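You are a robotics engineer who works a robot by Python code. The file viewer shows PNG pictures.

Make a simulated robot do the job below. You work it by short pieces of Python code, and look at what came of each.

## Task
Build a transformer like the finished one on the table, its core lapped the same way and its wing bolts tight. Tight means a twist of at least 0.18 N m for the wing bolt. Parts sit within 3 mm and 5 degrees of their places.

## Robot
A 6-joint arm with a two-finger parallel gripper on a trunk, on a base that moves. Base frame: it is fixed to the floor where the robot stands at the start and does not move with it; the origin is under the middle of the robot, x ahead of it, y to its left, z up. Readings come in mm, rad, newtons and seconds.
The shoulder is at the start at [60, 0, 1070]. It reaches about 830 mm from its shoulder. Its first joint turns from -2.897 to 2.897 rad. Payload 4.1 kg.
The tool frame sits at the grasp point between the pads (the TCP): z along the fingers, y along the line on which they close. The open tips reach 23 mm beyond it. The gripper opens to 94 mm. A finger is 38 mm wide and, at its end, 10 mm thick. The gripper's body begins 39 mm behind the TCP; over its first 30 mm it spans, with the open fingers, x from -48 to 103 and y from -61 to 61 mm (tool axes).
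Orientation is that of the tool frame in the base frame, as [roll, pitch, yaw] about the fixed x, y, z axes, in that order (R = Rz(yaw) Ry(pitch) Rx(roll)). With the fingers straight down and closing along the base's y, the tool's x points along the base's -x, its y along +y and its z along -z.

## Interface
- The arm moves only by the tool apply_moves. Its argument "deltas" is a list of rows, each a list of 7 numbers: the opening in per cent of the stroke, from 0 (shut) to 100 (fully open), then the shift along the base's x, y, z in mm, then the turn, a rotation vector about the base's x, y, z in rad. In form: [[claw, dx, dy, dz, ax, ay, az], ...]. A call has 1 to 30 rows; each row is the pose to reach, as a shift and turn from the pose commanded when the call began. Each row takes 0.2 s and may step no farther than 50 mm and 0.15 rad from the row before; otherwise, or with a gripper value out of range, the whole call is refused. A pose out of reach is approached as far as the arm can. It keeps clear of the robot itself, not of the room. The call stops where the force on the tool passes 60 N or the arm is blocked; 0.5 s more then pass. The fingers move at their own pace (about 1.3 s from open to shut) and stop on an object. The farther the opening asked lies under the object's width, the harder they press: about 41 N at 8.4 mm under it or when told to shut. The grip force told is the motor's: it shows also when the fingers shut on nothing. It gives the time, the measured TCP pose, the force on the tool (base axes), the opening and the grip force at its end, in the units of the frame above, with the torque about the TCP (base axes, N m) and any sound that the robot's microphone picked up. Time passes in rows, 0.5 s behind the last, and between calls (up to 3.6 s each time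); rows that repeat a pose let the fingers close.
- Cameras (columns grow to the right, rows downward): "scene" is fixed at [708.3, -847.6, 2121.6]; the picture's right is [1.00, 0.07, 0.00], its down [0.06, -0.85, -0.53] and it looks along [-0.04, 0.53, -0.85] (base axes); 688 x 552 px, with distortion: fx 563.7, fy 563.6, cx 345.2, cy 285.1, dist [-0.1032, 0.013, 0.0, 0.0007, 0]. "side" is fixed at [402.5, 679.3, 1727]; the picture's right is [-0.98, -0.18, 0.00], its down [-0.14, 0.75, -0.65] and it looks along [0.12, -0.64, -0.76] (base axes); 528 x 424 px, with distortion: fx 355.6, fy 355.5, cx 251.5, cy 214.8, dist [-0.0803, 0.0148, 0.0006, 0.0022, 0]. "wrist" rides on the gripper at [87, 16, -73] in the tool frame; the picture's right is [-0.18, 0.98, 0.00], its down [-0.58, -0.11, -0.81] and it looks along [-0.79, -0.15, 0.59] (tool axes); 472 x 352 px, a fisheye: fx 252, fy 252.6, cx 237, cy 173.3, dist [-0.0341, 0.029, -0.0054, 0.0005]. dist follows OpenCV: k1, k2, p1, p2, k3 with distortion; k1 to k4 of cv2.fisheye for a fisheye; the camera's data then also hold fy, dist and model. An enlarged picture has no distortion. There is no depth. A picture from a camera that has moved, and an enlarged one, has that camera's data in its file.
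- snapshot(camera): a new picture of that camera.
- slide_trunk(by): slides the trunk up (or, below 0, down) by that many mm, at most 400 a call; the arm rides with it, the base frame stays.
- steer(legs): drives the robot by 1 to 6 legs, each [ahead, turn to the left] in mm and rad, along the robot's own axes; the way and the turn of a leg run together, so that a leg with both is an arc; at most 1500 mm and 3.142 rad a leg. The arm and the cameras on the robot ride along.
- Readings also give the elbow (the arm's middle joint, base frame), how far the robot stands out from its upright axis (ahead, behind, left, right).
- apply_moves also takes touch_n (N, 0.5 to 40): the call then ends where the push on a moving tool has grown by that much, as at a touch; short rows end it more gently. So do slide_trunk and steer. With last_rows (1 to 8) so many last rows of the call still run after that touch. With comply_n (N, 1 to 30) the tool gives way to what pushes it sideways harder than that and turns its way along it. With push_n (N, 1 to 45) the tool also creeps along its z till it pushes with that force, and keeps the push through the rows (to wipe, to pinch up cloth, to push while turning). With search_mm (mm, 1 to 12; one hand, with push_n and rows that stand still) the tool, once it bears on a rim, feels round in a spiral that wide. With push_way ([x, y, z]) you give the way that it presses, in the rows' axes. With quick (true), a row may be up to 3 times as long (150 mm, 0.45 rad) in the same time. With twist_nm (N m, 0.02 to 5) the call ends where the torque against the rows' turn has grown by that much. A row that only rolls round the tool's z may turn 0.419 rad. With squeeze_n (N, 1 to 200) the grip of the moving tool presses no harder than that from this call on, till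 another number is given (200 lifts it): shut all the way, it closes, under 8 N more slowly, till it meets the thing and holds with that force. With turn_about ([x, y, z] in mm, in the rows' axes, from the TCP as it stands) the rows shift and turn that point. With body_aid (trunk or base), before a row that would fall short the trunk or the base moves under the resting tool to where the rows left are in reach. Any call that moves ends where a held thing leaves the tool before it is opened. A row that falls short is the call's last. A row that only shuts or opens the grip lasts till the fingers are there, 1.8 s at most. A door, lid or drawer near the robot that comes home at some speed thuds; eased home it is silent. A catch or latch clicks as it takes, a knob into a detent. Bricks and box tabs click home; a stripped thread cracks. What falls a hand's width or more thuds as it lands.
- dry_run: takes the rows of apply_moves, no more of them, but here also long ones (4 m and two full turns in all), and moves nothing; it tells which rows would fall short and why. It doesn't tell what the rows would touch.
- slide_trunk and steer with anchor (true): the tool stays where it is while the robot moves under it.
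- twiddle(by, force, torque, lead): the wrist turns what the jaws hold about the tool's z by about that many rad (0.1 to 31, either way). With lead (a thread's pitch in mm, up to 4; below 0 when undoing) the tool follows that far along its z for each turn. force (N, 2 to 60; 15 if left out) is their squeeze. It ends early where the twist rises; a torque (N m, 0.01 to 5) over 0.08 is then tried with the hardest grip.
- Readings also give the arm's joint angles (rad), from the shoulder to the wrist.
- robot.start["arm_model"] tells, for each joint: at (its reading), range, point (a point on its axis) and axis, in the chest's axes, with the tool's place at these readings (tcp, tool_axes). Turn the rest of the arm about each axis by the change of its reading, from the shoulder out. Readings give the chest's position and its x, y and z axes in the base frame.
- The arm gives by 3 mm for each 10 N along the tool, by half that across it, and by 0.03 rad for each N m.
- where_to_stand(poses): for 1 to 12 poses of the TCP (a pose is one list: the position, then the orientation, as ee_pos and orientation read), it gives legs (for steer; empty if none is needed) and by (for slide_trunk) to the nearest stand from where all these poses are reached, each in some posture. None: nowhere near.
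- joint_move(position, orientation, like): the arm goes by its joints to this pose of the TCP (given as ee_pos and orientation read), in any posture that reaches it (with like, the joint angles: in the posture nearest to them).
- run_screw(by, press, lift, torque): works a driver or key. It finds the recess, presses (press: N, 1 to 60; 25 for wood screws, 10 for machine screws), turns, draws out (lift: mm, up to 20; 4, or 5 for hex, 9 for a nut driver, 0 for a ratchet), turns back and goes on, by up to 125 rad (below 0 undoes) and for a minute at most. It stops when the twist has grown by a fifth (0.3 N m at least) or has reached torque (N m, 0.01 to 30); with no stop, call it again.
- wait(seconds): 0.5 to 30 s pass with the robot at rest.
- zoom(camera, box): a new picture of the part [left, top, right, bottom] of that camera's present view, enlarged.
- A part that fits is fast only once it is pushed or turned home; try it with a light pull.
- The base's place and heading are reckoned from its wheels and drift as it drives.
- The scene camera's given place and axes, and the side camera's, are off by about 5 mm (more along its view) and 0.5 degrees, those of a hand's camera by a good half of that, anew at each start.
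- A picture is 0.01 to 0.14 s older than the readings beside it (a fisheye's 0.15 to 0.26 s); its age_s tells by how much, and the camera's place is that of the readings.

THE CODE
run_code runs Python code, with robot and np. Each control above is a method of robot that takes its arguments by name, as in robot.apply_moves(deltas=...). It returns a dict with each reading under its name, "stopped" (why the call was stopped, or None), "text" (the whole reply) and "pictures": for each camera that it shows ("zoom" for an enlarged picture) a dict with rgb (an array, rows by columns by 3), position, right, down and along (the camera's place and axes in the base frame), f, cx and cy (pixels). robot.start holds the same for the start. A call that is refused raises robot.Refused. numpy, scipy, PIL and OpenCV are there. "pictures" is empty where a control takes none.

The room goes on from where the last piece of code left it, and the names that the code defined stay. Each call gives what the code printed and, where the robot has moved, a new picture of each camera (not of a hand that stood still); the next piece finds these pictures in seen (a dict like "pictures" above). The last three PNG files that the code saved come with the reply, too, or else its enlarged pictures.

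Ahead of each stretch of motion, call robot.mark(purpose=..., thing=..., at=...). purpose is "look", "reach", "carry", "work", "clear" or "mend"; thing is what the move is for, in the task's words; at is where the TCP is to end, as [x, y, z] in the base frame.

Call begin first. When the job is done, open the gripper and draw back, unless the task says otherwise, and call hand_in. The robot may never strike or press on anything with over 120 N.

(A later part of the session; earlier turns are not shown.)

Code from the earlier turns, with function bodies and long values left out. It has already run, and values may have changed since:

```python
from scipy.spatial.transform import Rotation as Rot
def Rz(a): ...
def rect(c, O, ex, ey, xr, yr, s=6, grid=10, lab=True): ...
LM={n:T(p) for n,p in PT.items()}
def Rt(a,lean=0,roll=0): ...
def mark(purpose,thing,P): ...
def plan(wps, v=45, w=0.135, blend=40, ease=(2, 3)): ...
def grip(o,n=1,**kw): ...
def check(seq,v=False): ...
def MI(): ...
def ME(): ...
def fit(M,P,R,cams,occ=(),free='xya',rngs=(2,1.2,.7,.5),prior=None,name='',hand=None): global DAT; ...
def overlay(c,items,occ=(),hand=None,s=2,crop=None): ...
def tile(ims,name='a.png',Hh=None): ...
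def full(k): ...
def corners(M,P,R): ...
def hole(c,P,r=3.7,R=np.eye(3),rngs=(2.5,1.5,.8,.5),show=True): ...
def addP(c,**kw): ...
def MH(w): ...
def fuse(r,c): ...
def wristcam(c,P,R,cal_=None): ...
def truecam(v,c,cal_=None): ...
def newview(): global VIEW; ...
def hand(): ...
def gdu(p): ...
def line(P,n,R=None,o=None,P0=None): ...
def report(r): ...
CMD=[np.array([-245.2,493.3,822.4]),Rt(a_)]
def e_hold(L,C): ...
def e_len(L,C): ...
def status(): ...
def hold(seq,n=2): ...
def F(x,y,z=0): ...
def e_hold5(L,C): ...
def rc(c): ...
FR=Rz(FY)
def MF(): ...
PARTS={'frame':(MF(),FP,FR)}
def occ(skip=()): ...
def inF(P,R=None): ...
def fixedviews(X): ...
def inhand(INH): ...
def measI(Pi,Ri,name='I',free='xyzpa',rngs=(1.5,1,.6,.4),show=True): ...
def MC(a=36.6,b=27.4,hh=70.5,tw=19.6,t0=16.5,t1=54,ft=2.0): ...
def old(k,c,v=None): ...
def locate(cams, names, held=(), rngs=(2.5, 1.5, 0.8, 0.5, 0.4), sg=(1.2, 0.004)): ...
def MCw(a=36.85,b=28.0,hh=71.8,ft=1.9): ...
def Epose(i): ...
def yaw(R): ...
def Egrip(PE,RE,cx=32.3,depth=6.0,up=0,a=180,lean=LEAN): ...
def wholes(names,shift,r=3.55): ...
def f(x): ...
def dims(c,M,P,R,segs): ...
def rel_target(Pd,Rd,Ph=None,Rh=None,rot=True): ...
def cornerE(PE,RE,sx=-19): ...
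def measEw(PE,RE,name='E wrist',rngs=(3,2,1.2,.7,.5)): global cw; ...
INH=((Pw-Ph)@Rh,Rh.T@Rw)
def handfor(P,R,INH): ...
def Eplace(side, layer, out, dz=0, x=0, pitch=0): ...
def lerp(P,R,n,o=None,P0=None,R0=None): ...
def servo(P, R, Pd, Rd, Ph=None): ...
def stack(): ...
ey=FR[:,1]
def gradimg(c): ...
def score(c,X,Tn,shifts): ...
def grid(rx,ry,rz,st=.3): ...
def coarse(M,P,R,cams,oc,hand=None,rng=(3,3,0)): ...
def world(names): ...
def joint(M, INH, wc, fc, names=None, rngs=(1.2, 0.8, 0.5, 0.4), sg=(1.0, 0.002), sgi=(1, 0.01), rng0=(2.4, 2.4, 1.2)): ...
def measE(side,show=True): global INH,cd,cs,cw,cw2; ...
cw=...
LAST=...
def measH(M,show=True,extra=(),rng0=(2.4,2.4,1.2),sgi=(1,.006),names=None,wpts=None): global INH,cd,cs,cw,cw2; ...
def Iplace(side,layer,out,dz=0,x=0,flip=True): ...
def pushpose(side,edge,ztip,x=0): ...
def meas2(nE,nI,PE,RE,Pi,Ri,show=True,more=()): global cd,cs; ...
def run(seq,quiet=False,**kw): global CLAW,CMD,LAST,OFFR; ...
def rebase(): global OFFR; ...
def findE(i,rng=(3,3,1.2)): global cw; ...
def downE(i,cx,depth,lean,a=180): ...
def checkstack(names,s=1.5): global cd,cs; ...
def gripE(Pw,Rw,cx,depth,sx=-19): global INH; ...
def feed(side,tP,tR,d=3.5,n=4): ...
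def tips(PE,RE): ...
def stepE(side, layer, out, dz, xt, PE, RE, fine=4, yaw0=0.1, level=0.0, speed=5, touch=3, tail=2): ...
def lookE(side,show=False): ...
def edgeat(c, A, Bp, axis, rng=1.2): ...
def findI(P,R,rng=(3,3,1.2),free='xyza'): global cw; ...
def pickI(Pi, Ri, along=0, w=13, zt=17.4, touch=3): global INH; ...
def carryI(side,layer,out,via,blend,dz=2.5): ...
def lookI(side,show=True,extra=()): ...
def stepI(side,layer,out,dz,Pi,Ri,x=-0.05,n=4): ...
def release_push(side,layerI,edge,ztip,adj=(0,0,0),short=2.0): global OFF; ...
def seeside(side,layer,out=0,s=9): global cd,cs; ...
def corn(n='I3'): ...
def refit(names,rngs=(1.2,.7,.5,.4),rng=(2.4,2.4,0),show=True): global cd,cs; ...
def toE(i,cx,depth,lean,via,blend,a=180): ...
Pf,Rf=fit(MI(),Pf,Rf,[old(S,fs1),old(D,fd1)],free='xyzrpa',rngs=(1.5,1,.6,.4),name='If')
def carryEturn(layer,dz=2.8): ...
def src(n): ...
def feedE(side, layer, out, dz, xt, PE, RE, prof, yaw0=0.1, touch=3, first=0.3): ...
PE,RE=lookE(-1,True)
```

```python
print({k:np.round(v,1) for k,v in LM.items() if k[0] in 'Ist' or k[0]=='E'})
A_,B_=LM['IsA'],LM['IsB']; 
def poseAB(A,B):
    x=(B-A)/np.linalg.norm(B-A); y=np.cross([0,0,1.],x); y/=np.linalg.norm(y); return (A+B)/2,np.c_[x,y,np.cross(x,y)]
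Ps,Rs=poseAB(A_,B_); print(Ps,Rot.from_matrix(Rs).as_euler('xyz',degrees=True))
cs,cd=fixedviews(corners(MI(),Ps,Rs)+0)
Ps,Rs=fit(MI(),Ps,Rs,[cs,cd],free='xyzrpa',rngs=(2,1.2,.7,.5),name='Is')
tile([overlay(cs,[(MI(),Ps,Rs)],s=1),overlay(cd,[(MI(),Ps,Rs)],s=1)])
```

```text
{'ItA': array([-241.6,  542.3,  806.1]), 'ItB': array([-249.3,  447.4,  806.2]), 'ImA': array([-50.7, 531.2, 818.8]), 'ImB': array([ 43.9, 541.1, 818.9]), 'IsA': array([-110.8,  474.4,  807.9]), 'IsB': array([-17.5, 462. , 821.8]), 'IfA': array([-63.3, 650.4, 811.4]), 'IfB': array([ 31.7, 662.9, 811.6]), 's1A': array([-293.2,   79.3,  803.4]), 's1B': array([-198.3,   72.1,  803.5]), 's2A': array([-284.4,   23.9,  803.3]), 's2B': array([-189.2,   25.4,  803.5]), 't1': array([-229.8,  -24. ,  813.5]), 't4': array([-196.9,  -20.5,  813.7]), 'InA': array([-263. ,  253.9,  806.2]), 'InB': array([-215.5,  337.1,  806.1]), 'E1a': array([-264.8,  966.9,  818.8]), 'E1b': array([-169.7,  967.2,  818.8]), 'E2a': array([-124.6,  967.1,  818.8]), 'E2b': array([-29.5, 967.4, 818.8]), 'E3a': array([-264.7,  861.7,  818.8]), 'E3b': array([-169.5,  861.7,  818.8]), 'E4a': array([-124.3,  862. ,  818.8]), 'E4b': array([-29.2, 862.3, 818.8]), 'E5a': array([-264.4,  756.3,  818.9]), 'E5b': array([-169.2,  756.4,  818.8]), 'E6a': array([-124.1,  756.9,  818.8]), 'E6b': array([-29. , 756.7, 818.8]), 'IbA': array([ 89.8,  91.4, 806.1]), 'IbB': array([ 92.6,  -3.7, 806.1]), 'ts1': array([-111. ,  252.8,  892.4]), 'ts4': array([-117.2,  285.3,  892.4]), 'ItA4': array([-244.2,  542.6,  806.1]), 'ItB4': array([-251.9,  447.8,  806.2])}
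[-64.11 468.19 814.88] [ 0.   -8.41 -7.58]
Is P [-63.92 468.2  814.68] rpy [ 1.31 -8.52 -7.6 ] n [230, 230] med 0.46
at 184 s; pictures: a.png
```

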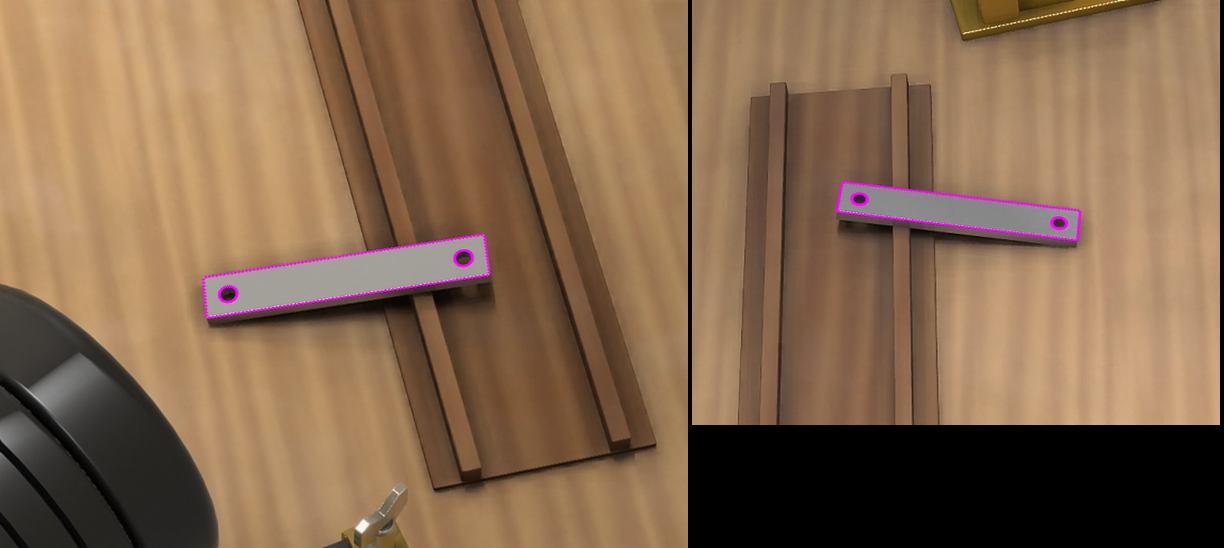

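```python
Ps=np.array([-64.0,468.2,814.8]); Rs=Rot.from_euler('xyz',[0,-8.45,-7.6],degrees=True).as_matrix()@Rz(180)
gR=Rs@Rt(0); gP=Ps+Rs@[0,0,17.4]; pre=gP+Rs[:,2]*14
mark('clear','E sheet',CMD[0]+[0,0,55])
run(line(CMD[0]+[0,0,-.4],1),quiet=True); grip(23.5,quiet=True)
PARTS['E3']=(ME(),PE-[0,0,.6],FR@Rz(180))
p=CMD[0].copy()
seq=plan([(p+[0,-1,22],None,23.5),(p+[-4,-6,75],None,26),([-45,90,975],Rt(55,15),32),([-55,320,965],Rt(135,0),32),(pre+Rs[:,2]*45,gR,32),(pre,None,None)],blend=[8,25,70,70,25],ease=(3,3))
seq=hold(seq)
if check(seq):
    run(seq[:5],quiet=True); mark('reach','I sheet',gP); run(seq[5:]); newview()
    Pi,Ri=findI(Ps,Rs)
    tile([overlay(cw,[(MI(),Pi,Ri)],hand=hand(),s=1)],'b.png')
    refit(['E3'],rng=(1.2,1.2,0))
```

```text
rows 30 wrist dist 312..537 ik err 0.0 margins [1.85 1.07 0.19 1.89 1.18 1.36] max dq [0.1  0.08 0.05 0.28 0.09 0.28] end [-0.26  0.65  0.    2.31 -0.97  0.07  1.37]
t 192.4 P [-66.92 469.53 845.4 ] err [ 1.65  0.72 -0.46] mrad [-3. -3.  8.] F [-0.07 -0.6  -0.2 ] M [-0.   -0.01 -0.02] w 31.8 0.0 q [-0.26  0.65  2.31 -1.    0.07  1.39] trunk 1120.5
   >> mean force: [-0.19, 0.22, -0.41]
I wrist P [-63.98 467.48 814.54] rpy [ -0.     8.45 172.36] n [220] med 0.36
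E3 P [  0.81 -54.23 841.29] rpy [  0.     0.   179.51] n [336, 249] med 0.8
   in frame [  0.03 -54.77  18.14] [   0.      0.   -179.66]
at 192 s; pictures: scene, wrist, side, b.png, a.png
```

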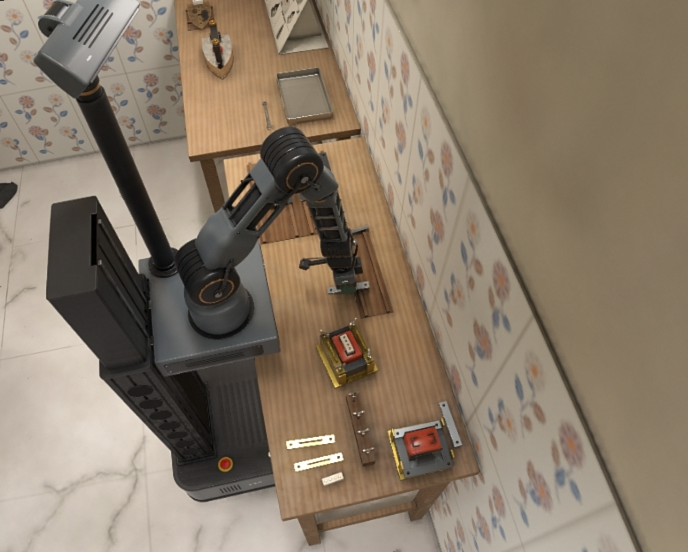

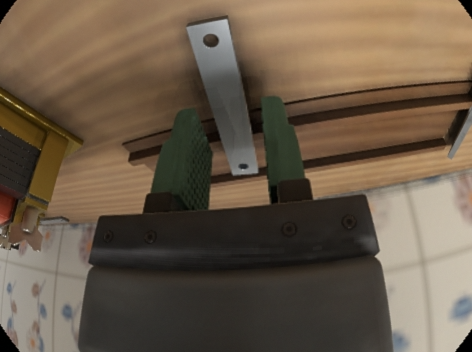

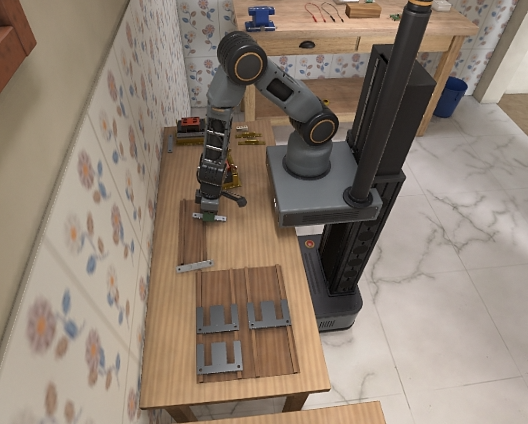

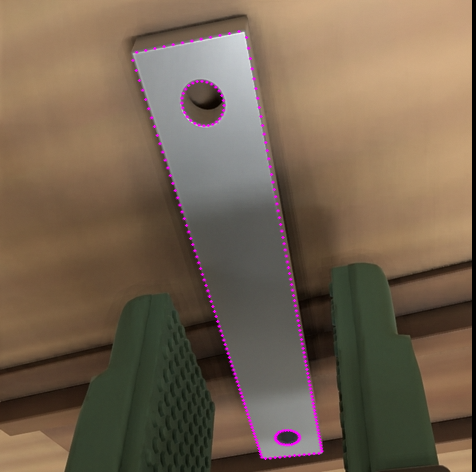

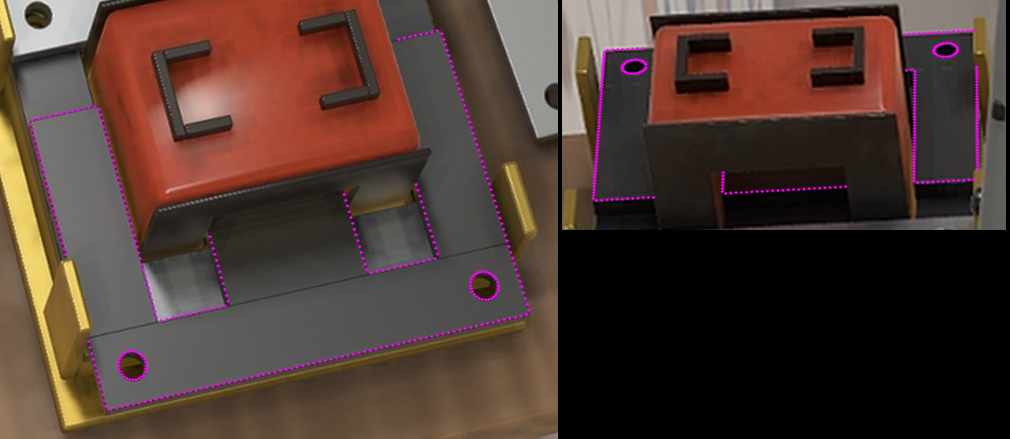

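```python
pickI(Pi,Ri)
p=CMD[0].copy()
seq=carryI(-1,4,21.0,[(p+Rs[:,2]*25,None,None),([-55,400,950],Rt(176,-3),None),([-20,60,955],Rt(179),None)],[12,60,60])
print(LAST['width'])
if LAST['width']>15 and check(seq):
    mark('carry','I sheet',seq[-1][0]); run(seq); newview(); Pi,Ri=lookI(-1)
```

```text
t 194.5 P [-67.18 467.52 831.5 ] err [0.43 0.66 0.22] mrad [-4. -0.  7.] F [-0.27  0.49  0.5 ] M [-0.02  0.01 -0.02] w 18.6 25.0 q [-0.26  0.7   2.29 -1.41  0.06  1.8 ] trunk 1120.5
   >> mean force: [0.07, -0.06, -0.16]
18.6
rows 24 wrist dist 321..606 ik err 0.0 margins [2.   0.88 0.23 1.85 0.97 1.59] max dq [0.12 0.12 0.21 0.65 0.14 0.7 ] end [ 0.86  1.17  0.    1.01  0.    0.96 -0.83]
t 199.7 P [ -1.02 -58.18 867.8 ] err [-1.64  0.57  0.75] mrad [ 1. -4. 10.] F [ 0.19 -0.06 -1.8 ] M [-0.03 -0.01 -0.03] w 18.6 23.7 q [ 0.86  1.16  1.02  0.    0.95 -0.84] trunk 1120.5
   >> mean force: [0.26, -0.06, -1.11]
hand-cmd [0.55 0.42 1.38] [ 1. -4.  9.] corr [ 1.27 -0.41  0.14] [ 0. -0. -2.] inhand [-0.09  0.09 -0.08] [-2. -2. -1.] n [124, 95, 95, 164, 88, 140] med 0.44
   in frame [  0.6  -58.76  27.65] [  -0.18    0.35 -179.44] INH [-0.08  0.09 17.62]
at 200 s; pictures: scene, wrist, side, a.png
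```

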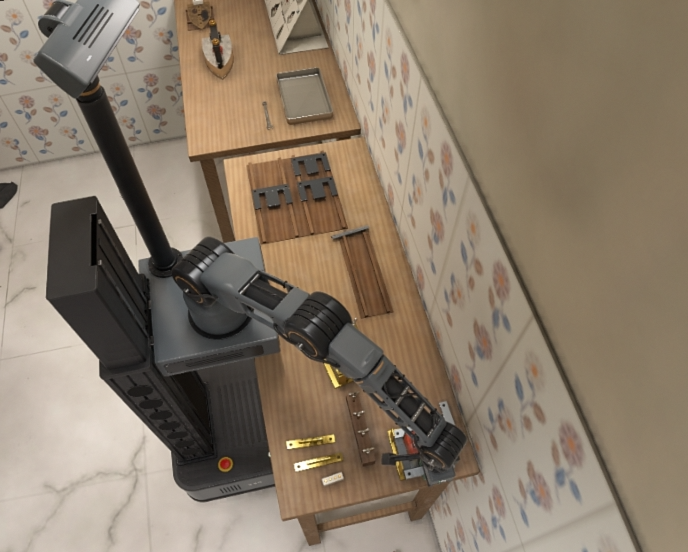

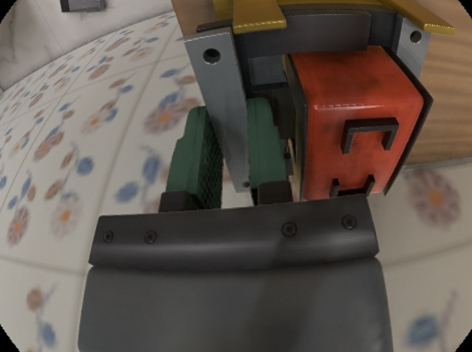

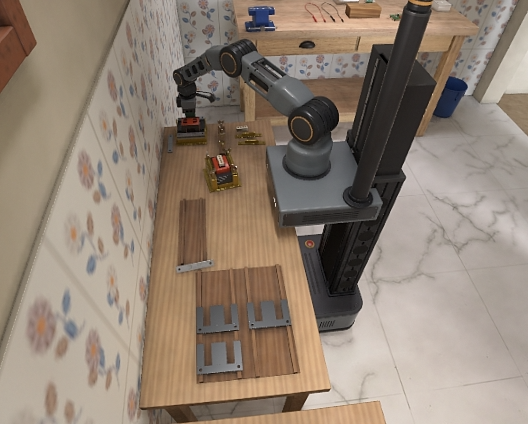

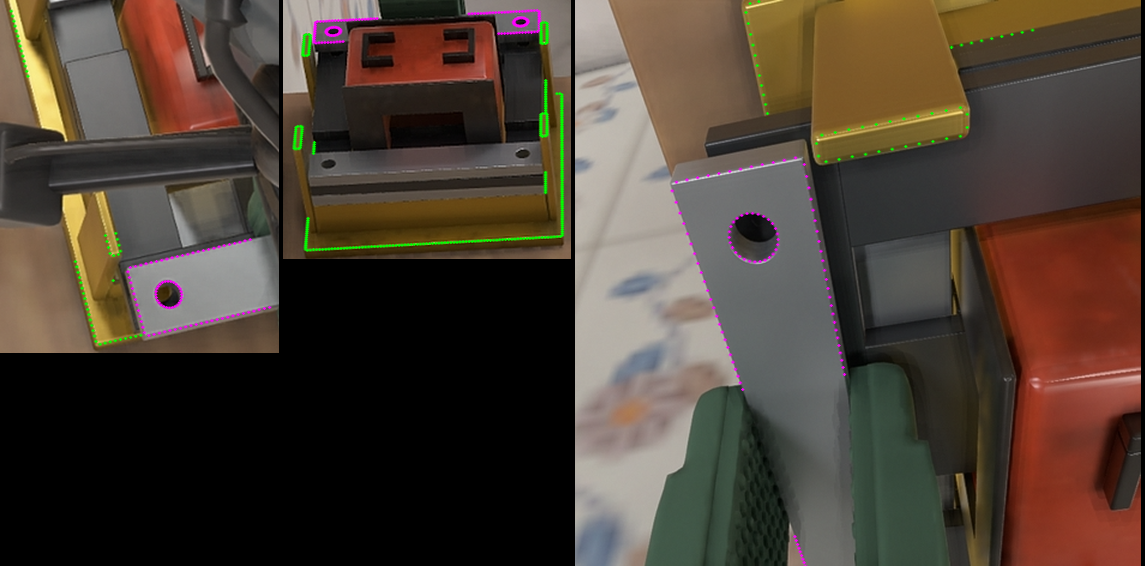

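```python
r=stepI(-1,4,16.45,0.9,Pi,Ri,x=0.0,n=5); Pi,Ri=lookI(-1)
```

```text
move [-0.6   4.01 -2.75]
t 201.4 P [ -0.79 -54.09 863.6 ] err [-0.87  0.64 -0.7 ] mrad [ 1. -4. 11.] F [-0.01  1.04 -1.7 ] M [ 0.01  0.01 -0.01] w 18.6 24.4 q [ 0.85  1.16  1.05  0.    0.93 -0.83] trunk 1120.5
   >> mean force: [-0.05, -0.2, -1.05]
hand-cmd [0.48 0.9  0.92] [ 3. -4. 10.] corr [ 1.28 -0.34  0.53] [ 1. -1. -1.] inhand [ 0.23  0.23 -0.46] [-1. -1. -0.] n [119, 76, 95, 129, 88, 127] med 0.44
   in frame [ -0.   -54.32  24.3 ] [  -0.29    0.4  -179.91] INH [-0.16  0.02 17.77]
at 201 s; pictures: scene, wrist, side, a.png
```

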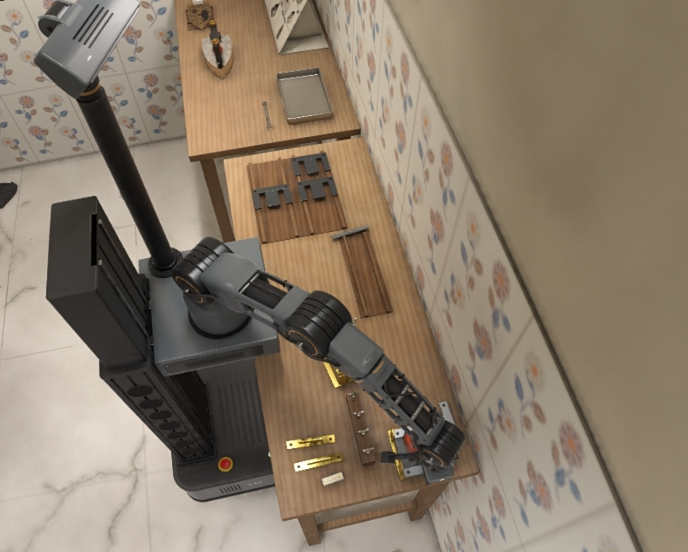

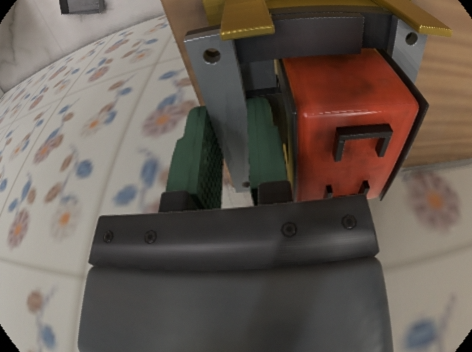

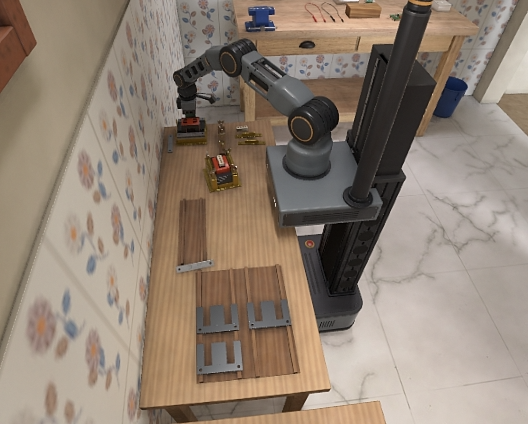

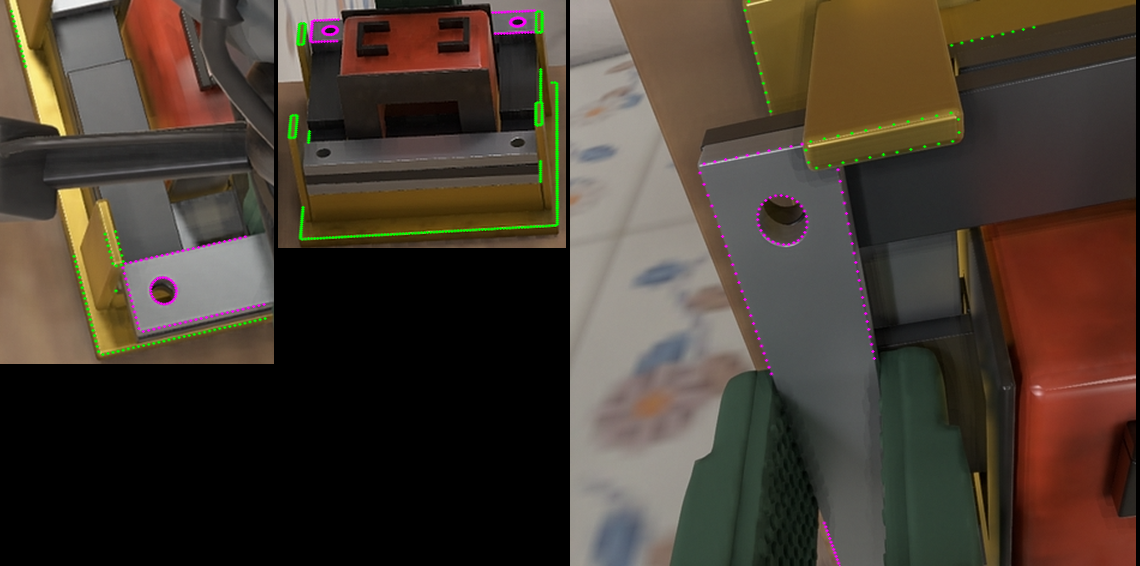

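```python
mark('clear','I sheet',CMD[0]+[0,0,11])
r=release_push(-1,4,64.2,12.5)
res=seeside(-1,4,out=1.6)
```

```text
t 206.8 P [  0.53 -59.67 860.1 ] err [0.3  0.39 2.37] mrad [-1. -5. 11.] F [-0.11 -1.84 -0.4 ] M [-0.05  0.01  0.  ] w 0.0 32.1 q [ 0.86  1.19  1.    0.    0.95 -0.84] trunk 1120.5
   >> mean force: [0.04, -0.96, -0.73]
scene [-47.86 -41.59  24.  ]; side [-47.81 -41.22  24.  ]; side [ 47.35 -41.43  24.  ];
at 207 s; pictures: scene, wrist, side, b.png
```

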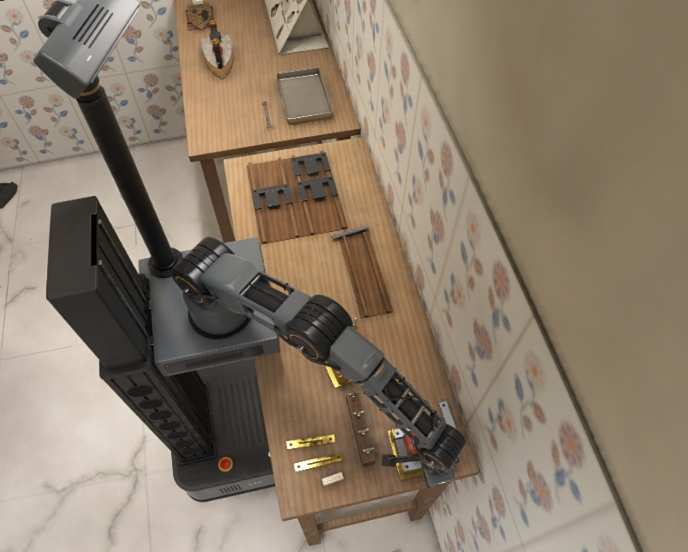

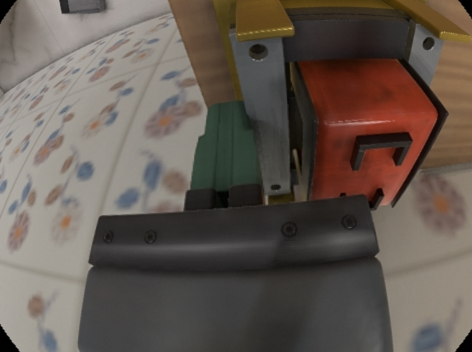

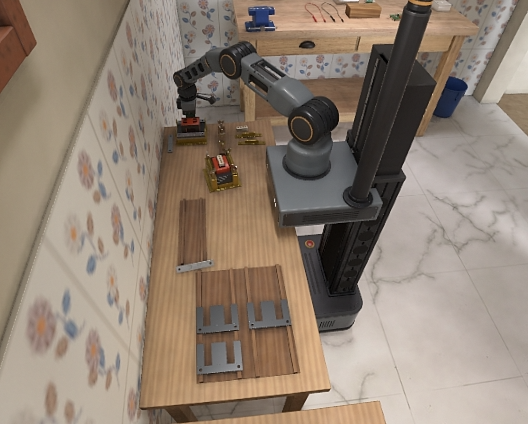

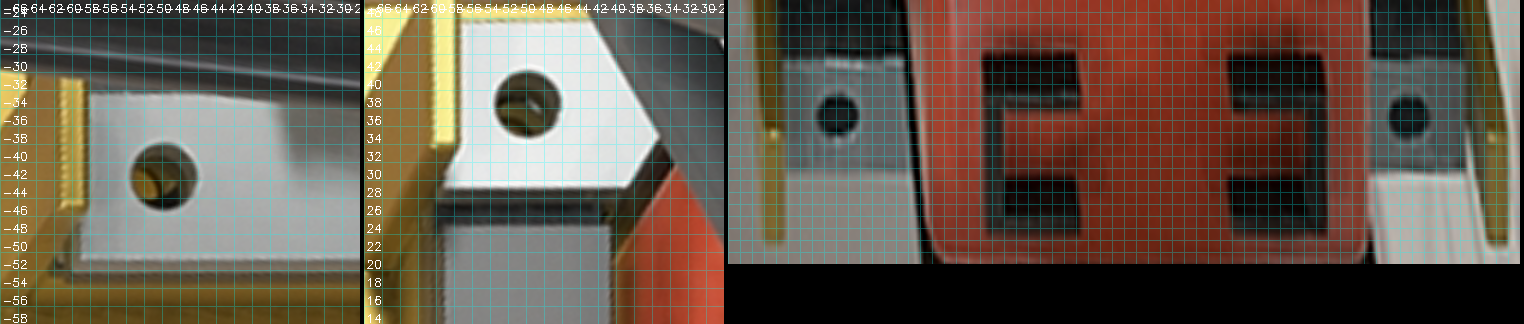

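```python
r=run(hold(line(CMD[0]+ey*3.15,5)),touch_n=6); newview()
res=seeside(-1,4,out=0)
```

```text
t 208.4 P [  1.52 -57.66 858.6 ] err [ 1.24 -0.76  0.87] mrad [ 0. -5. 11.] F [ 0.14 -0.25  0.5 ] M [-0.01  0.01  0.  ] w 0.0 31.9 q [ 0.86  1.18  1.02  0.    0.94 -0.83] trunk 1120.5
   >> mean force: [-0.11, -1.12, 0.83]
scene [-47.9  -38.29  24.  ]; side [-47.84 -37.92  24.  ]; side [ 47.36 -38.07  24.  ];
at 208 s; pictures: scene, wrist, side, b.png
```

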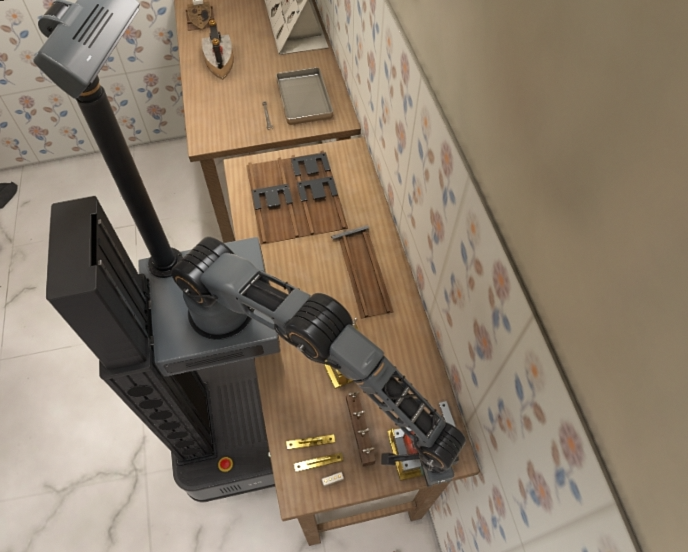

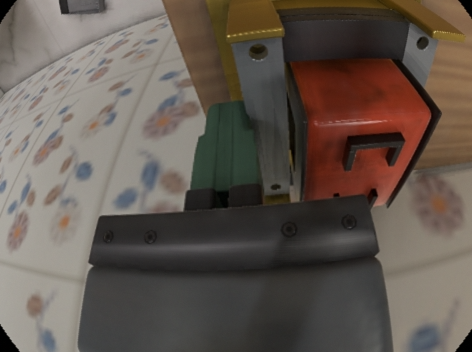

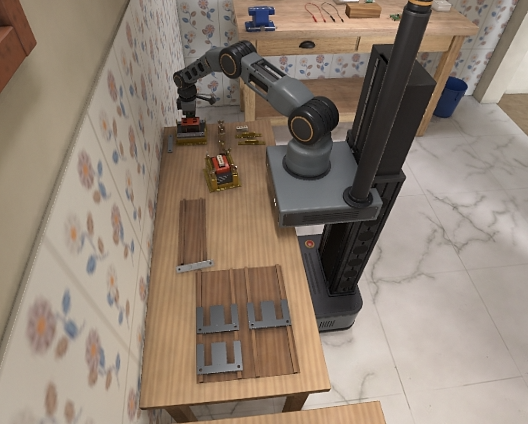

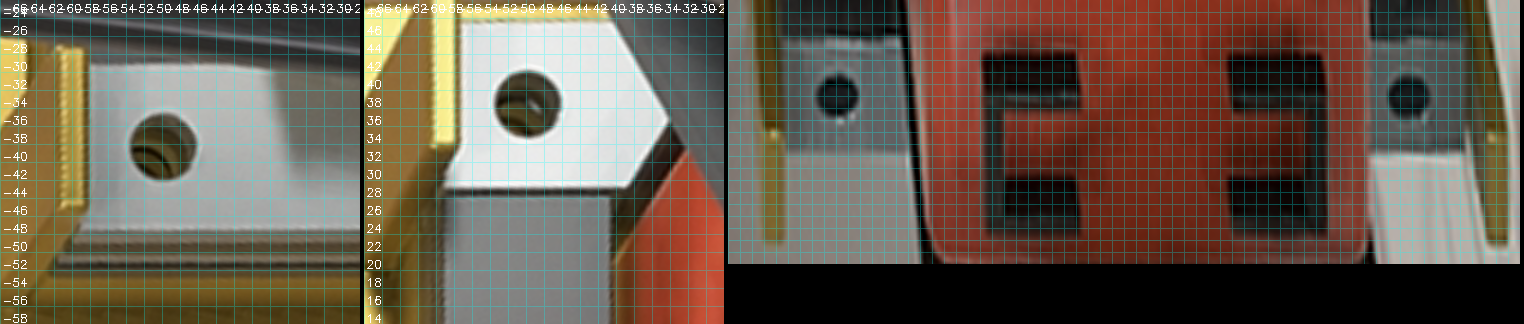

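```python
PARTS['E3']=(ME(),F(0,-38.6,18.1),FR@Rz(180)); PARTS['I4']=(MI(),F(-.28,-38.1,24.1),FR.copy())
print(Pf,Rot.from_matrix(Rf).as_euler('xyz',degrees=True))
cs,cd=fixedviews(np.array([[-90,620,800],[60,620,800],[-90,700,820],[60,700,820.]]))
Pf,Rf=fit(MI(),Pf,Rf,[cs,cd],free='xyzrpa',rngs=(1.2,.7,.5),name='If')
tile([overlay(cs,[(MI(),Pf,Rf)],s=1),overlay(cd,[(MI(),Pf,Rf)],s=1)])
tile([rect(c,[0,0,812.8],[1,0,0],[0,1,0],(-80,50),(610,700),s=6,grid=10) for c in (cs,cd)],'b.png')
tile([rect(c,[0,0,802.8],[1,0,0],[0,1,0],(-80,50),(610,700),s=6,grid=10) for c in (cs,cd)],'c.png')
print([Pf+Rf@[0,y,z] for y in (-9.4,9.4) for z in (0,-6)])
```

```text
[-15.53 656.84 811.46] [-40.76  -0.07   7.93]
If P [-15.54 656.88 811.6 ] rpy [-40.58  -0.06   7.91] n [229, 228] med 0.4
[array([-14.57, 649.81, 817.71]), array([-14.02, 645.95, 813.15]), array([-16.52, 663.96, 805.48]), array([-15.98, 660.09, 800.92])]
at 208 s; pictures: a.png, b.png, c.png
```

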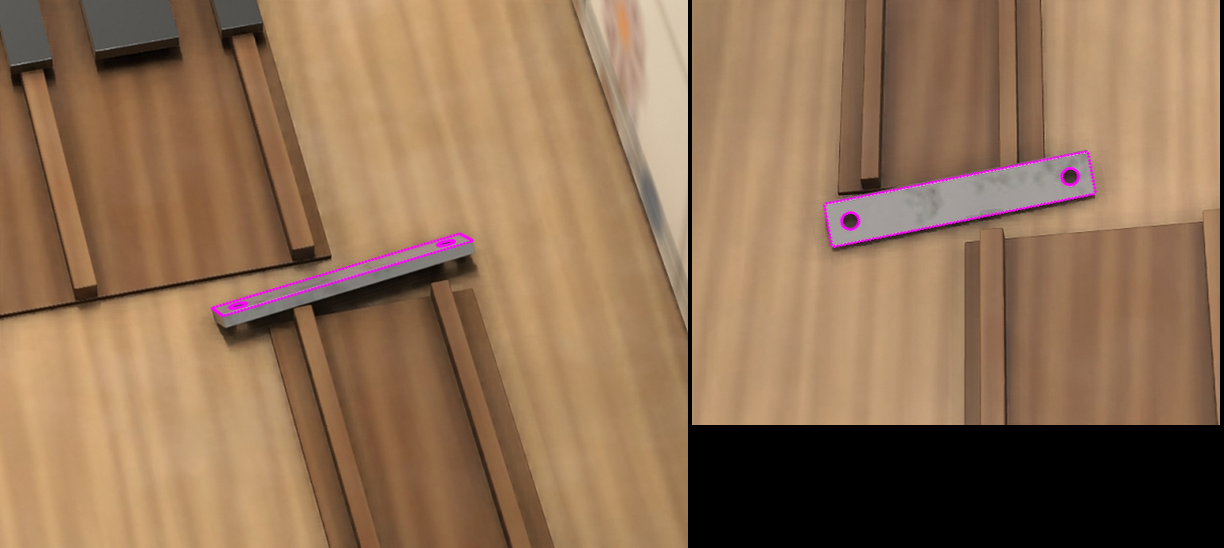

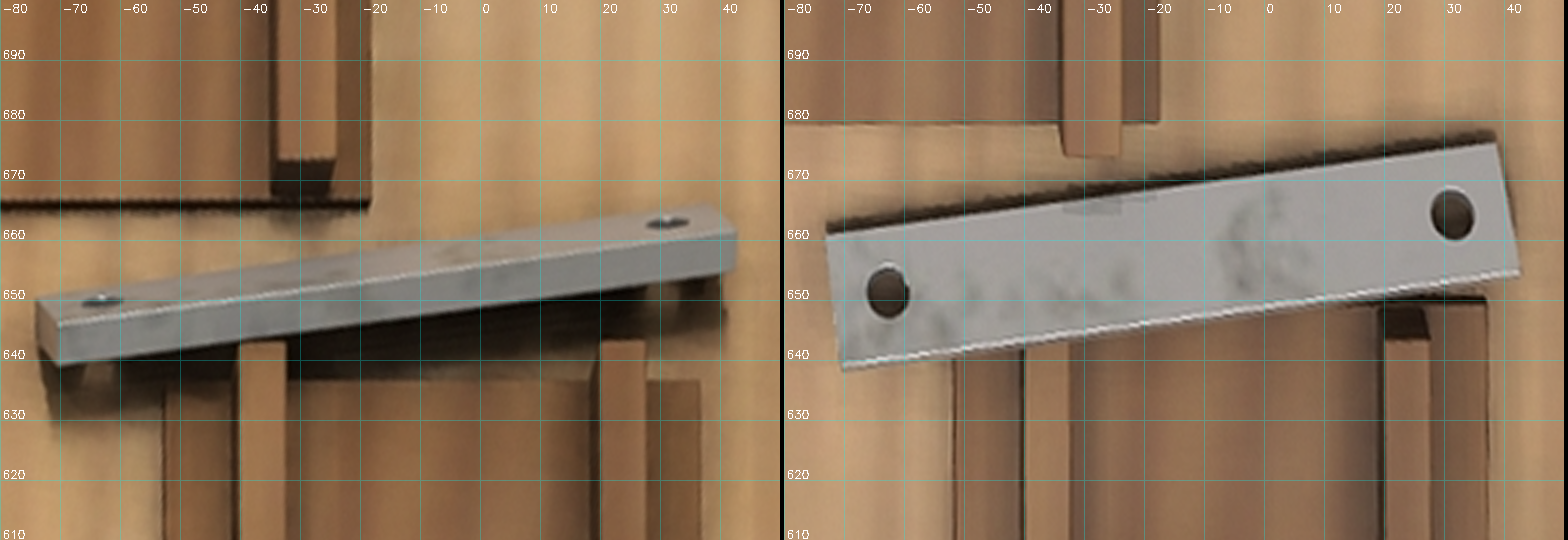

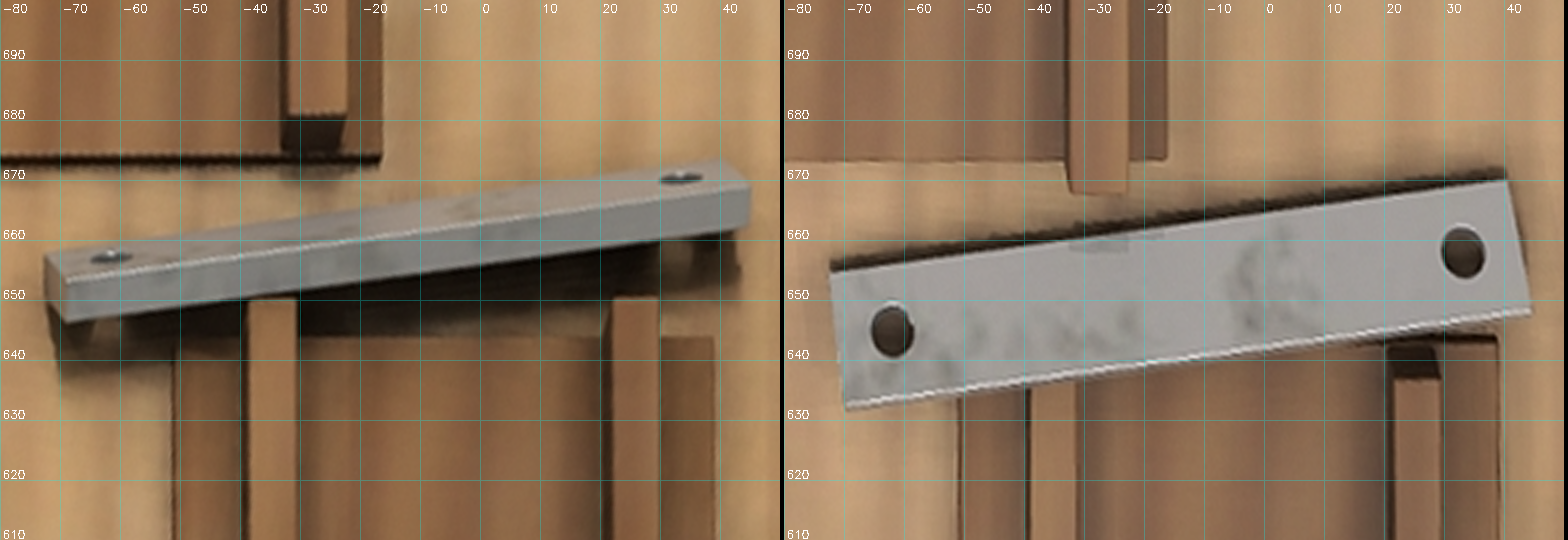

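```python
p=CMD[0].copy()
ok=toE(4,-24.0,6.0,28,[(p+[0,-5,8],None,0),(p+[-2,-6,80],None,10),([-45,170,965],Rt(180,8),32),([-95,600,950],'g',32)],[4,30,80,80])
if ok:
    Pw,Rw=downE(4,-24.0,6.0,28)
    tile([overlay(cw,[(ME(),Pw,Rw)],hand=hand(),s=1)],'b.png')
    refit(['I4','I3'],rng=(1,1,0))
```

```text
rows 28 wrist dist 381..612 ik err 0.0 margins [1.97 0.8  0.45 2.47 0.71 2.18] max dq [0.11 0.12 0.21 0.06 0.07 0.09] end [-0.89  1.26  0.    0.94  0.39  1.29  0.72]
t 214.1 P [-107.51  862.11  859.5 ] err [-0.76  0.06  1.45] mrad [ 4. -3.  5.] F [ 0.63 -0.7  -0.1 ] M [-0.02 -0.01  0.02] w 30.9 0.0 q [-0.89  1.25  0.96  0.39  1.28  0.72] trunk 1120.5
   >> mean force: [-0.15, 0.07, 0.3]
E wrist P [-77.68 861.39 818.87] rpy [0.   0.   0.18] n [153] med 0.29
[-23.44   0.73  11.7 ] [ -0.47  -0.56 -17.68]
t 215.9 P [-107.38  861.45  840.4 ] err [-0.17 -0.04  0.03] mrad [ 4. -5. 12.] F [-0.51  0.77 -0.2 ] M [0.02 0.03 0.  ] w 28.2 0.0 q [-0.89  1.29  0.93  0.4   1.26  0.71] trunk 1120.5
   >> mean force: [-0.23, -0.07, -0.17]
E wrist P [-77.29 859.79 818.1 ] rpy [0.   0.   0.16] n [170] med 0.57
corner [-24.32   1.55  -6.41] [ 179.68  -27.81 -179.55]
I4 P [  0.73 -37.63 847.25] rpy [ 0.    0.   -0.71] n [219, 122] med 0.42
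   in frame [ -0.29 -38.18  24.1 ] [0.   0.   0.12]
I3 P [  1.93  39.09 841.15] rpy [  0.     0.   179.38] n [162, 227] med 0.59
   in frame [-0.2  38.56 18.  ] [   0.     0.  -179.8]
at 216 s; pictures: scene, wrist, side, b.png, a.png
```

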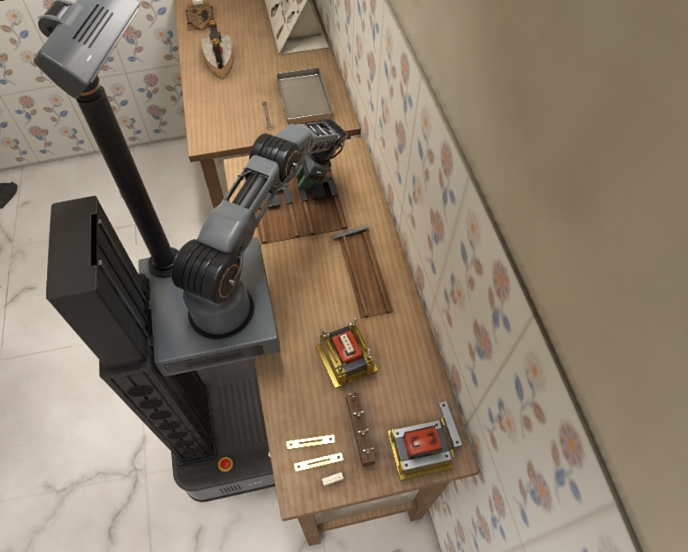

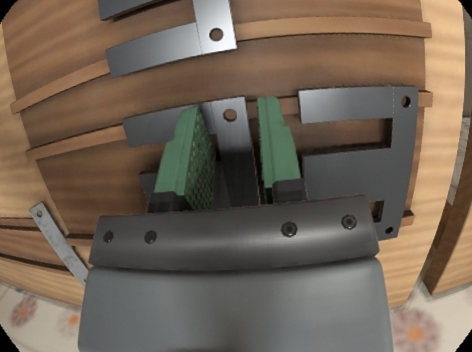

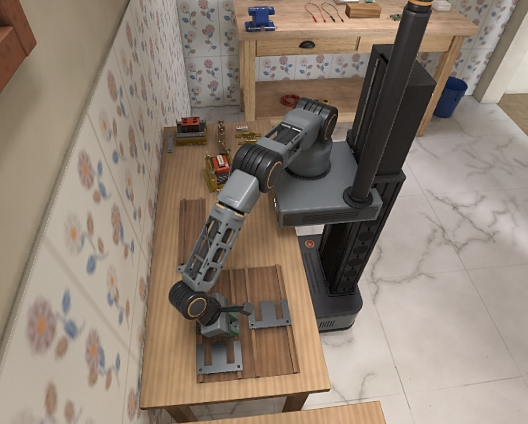

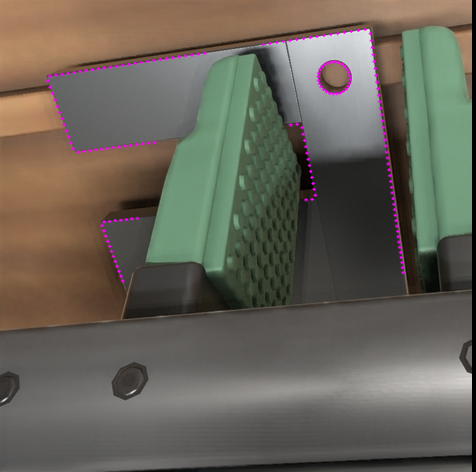

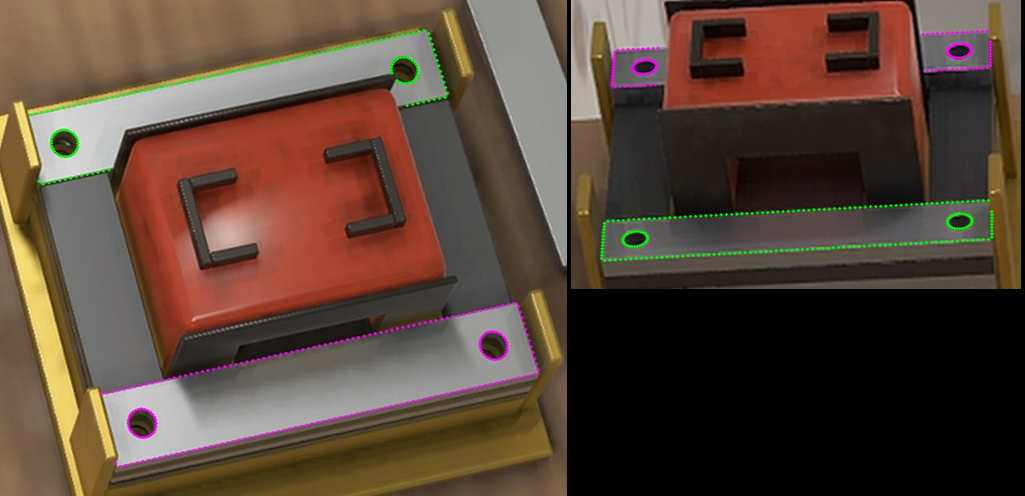

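```python
gripE(Pw,Rw,-24.0,6.0); print(LAST['width'])
def carryEleft(layer,dz=2.8,via=None,x=0):
    tP,tR=handfor(*Eplace(1,layer,83.5,dz=dz,x=x),INH); p=CMD[0]
    via=via or [([-60,560,965],None,None),([tP[0]-3,260,965],tR,None)]
    seq=plan([(p+[0,0,20],None,None),(p+[2,-20,70],None,None)]+via+[(tP+[0,6,70],tR,None),(tP,None,None)],blend=[10,25]+[70]*len(via)+[35],ease=(2,4))
    return hold(seq+feed(1,tP,tR))
seq=carryEleft(4)
if LAST['width']>15 and check(seq):
    mark('carry','E sheet',seq[-1][0]-ey*63); run(seq); newview(); PE,RE=lookE(1,True)
```

```text
t 217.3 P [-107.05  859.69  840.6 ] err [-0.16 -0.25 -0.17] mrad [ 6. -4. 11.] F [-0.88 -0.16 -0.1 ] M [-0.02  0.01  0.01] w 18.5 40.6 q [-0.89  1.28  0.94  0.4   1.26  0.7 ] trunk 1120.5
   >> mean force: [0.17, -0.21, 0.05]
18.5
rows 28 wrist dist 434..610 ik err 0.0 margins [1.97 0.81 0.65 2.47 0.73 2.28] max dq [0.1  0.13 0.17 0.05 0.05 0.07] end [ 0.55  0.99  0.    1.45 -0.26  1.15 -0.37]
t 223.0 P [-28.07 118.62 874.1 ] err [-1.29 -0.63  0.82] mrad [ 4. -0. 11.] F [ 0.04 -0.95 -3.3 ] M [ 0.08  0.07 -0.01] w 18.4 40.7 q [ 0.55  0.98  1.46 -0.27  1.15 -0.38] trunk 1120.5
   >> mean force: [0.15, 0.07, -3.13]
hand-cmd [0.79 0.47 1.74] [ 3. -0. 11.] corr [1.45 0.12 0.83] [-0. -1.  0.] inhand [-0.35 -0.05  0.07] [1. 4. 3.] n [136, 202, 91, 341, 254, 199] med 0.54
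   in frame [  0.47 119.13  28.14] [0.03 0.23 0.54] INH [-37.39  -0.15   7.11]
tips under [-55.92  51.89  22.34] [ 1.07 52.43 22.11] [58.07 52.97 21.87]
at 223 s; pictures: scene, wrist, side, a.png
```

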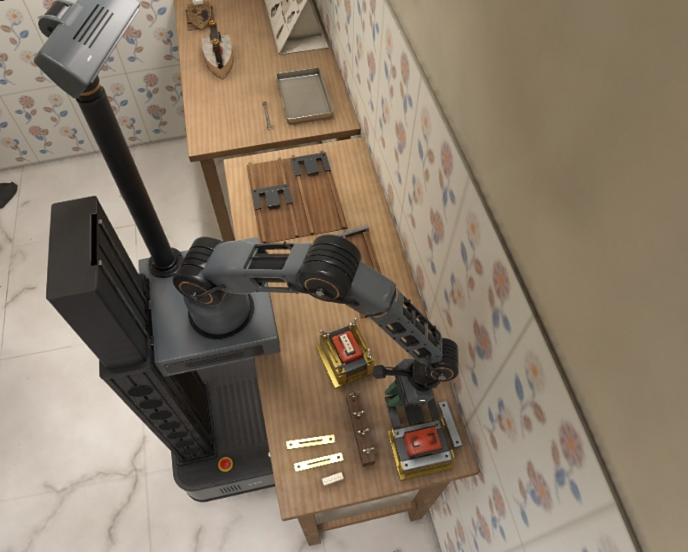

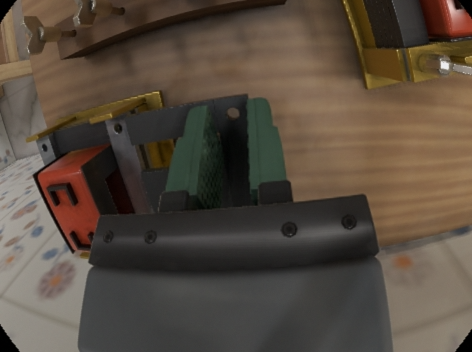

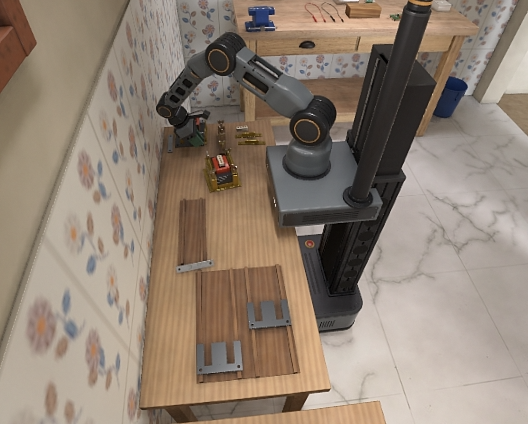

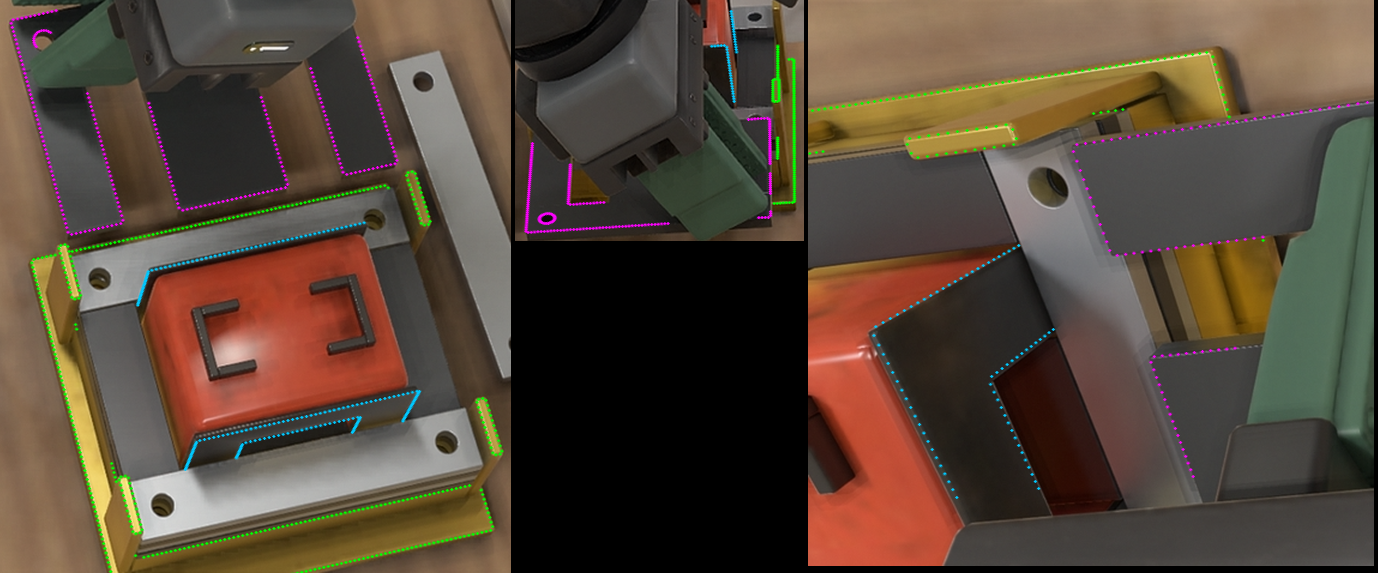

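```python
r=feedE(1,4,59.2,3.0,-0.2,PE,RE,[(7,1.0),(None,3.0),(2.1,.7)],yaw0=0.1)
PE,RE=lookE(1,True)
```

```text
move [ -0.67 -21.4   -1.02]
t 226.8 P [-29.2   98.97 872.6 ] err [-1.44  1.11  0.34] mrad [ 4. -6.  9.] F [-0.19  0.06 -3.4 ] M [0.03 0.08 0.  ] w 18.4 41.1 q [ 0.59  1.01  1.4  -0.27  1.16 -0.41] trunk 1120.5
   >> mean force: [0.46, 0.16, -2.95]
hand-cmd [0.8  1.16 0.84] [ 5. -8.  9.] corr [ 1.55 -0.16  0.02] [-0. -2. -1.] inhand [-0.52 -0.01  0.28] [4. 2. 4.] n [129, 177, 104, 217, 199, 195] med 0.52
   in frame [ 0.01 98.16 26.26] [-0.18 -0.06 -0.14] INH [-37.5   -0.16   7.27]
tips under [-57.15  31.58  20.41] [-0.15 31.44 20.47] [56.85 31.3  20.53]
at 227 s; pictures: scene, wrist, side, a.png
```

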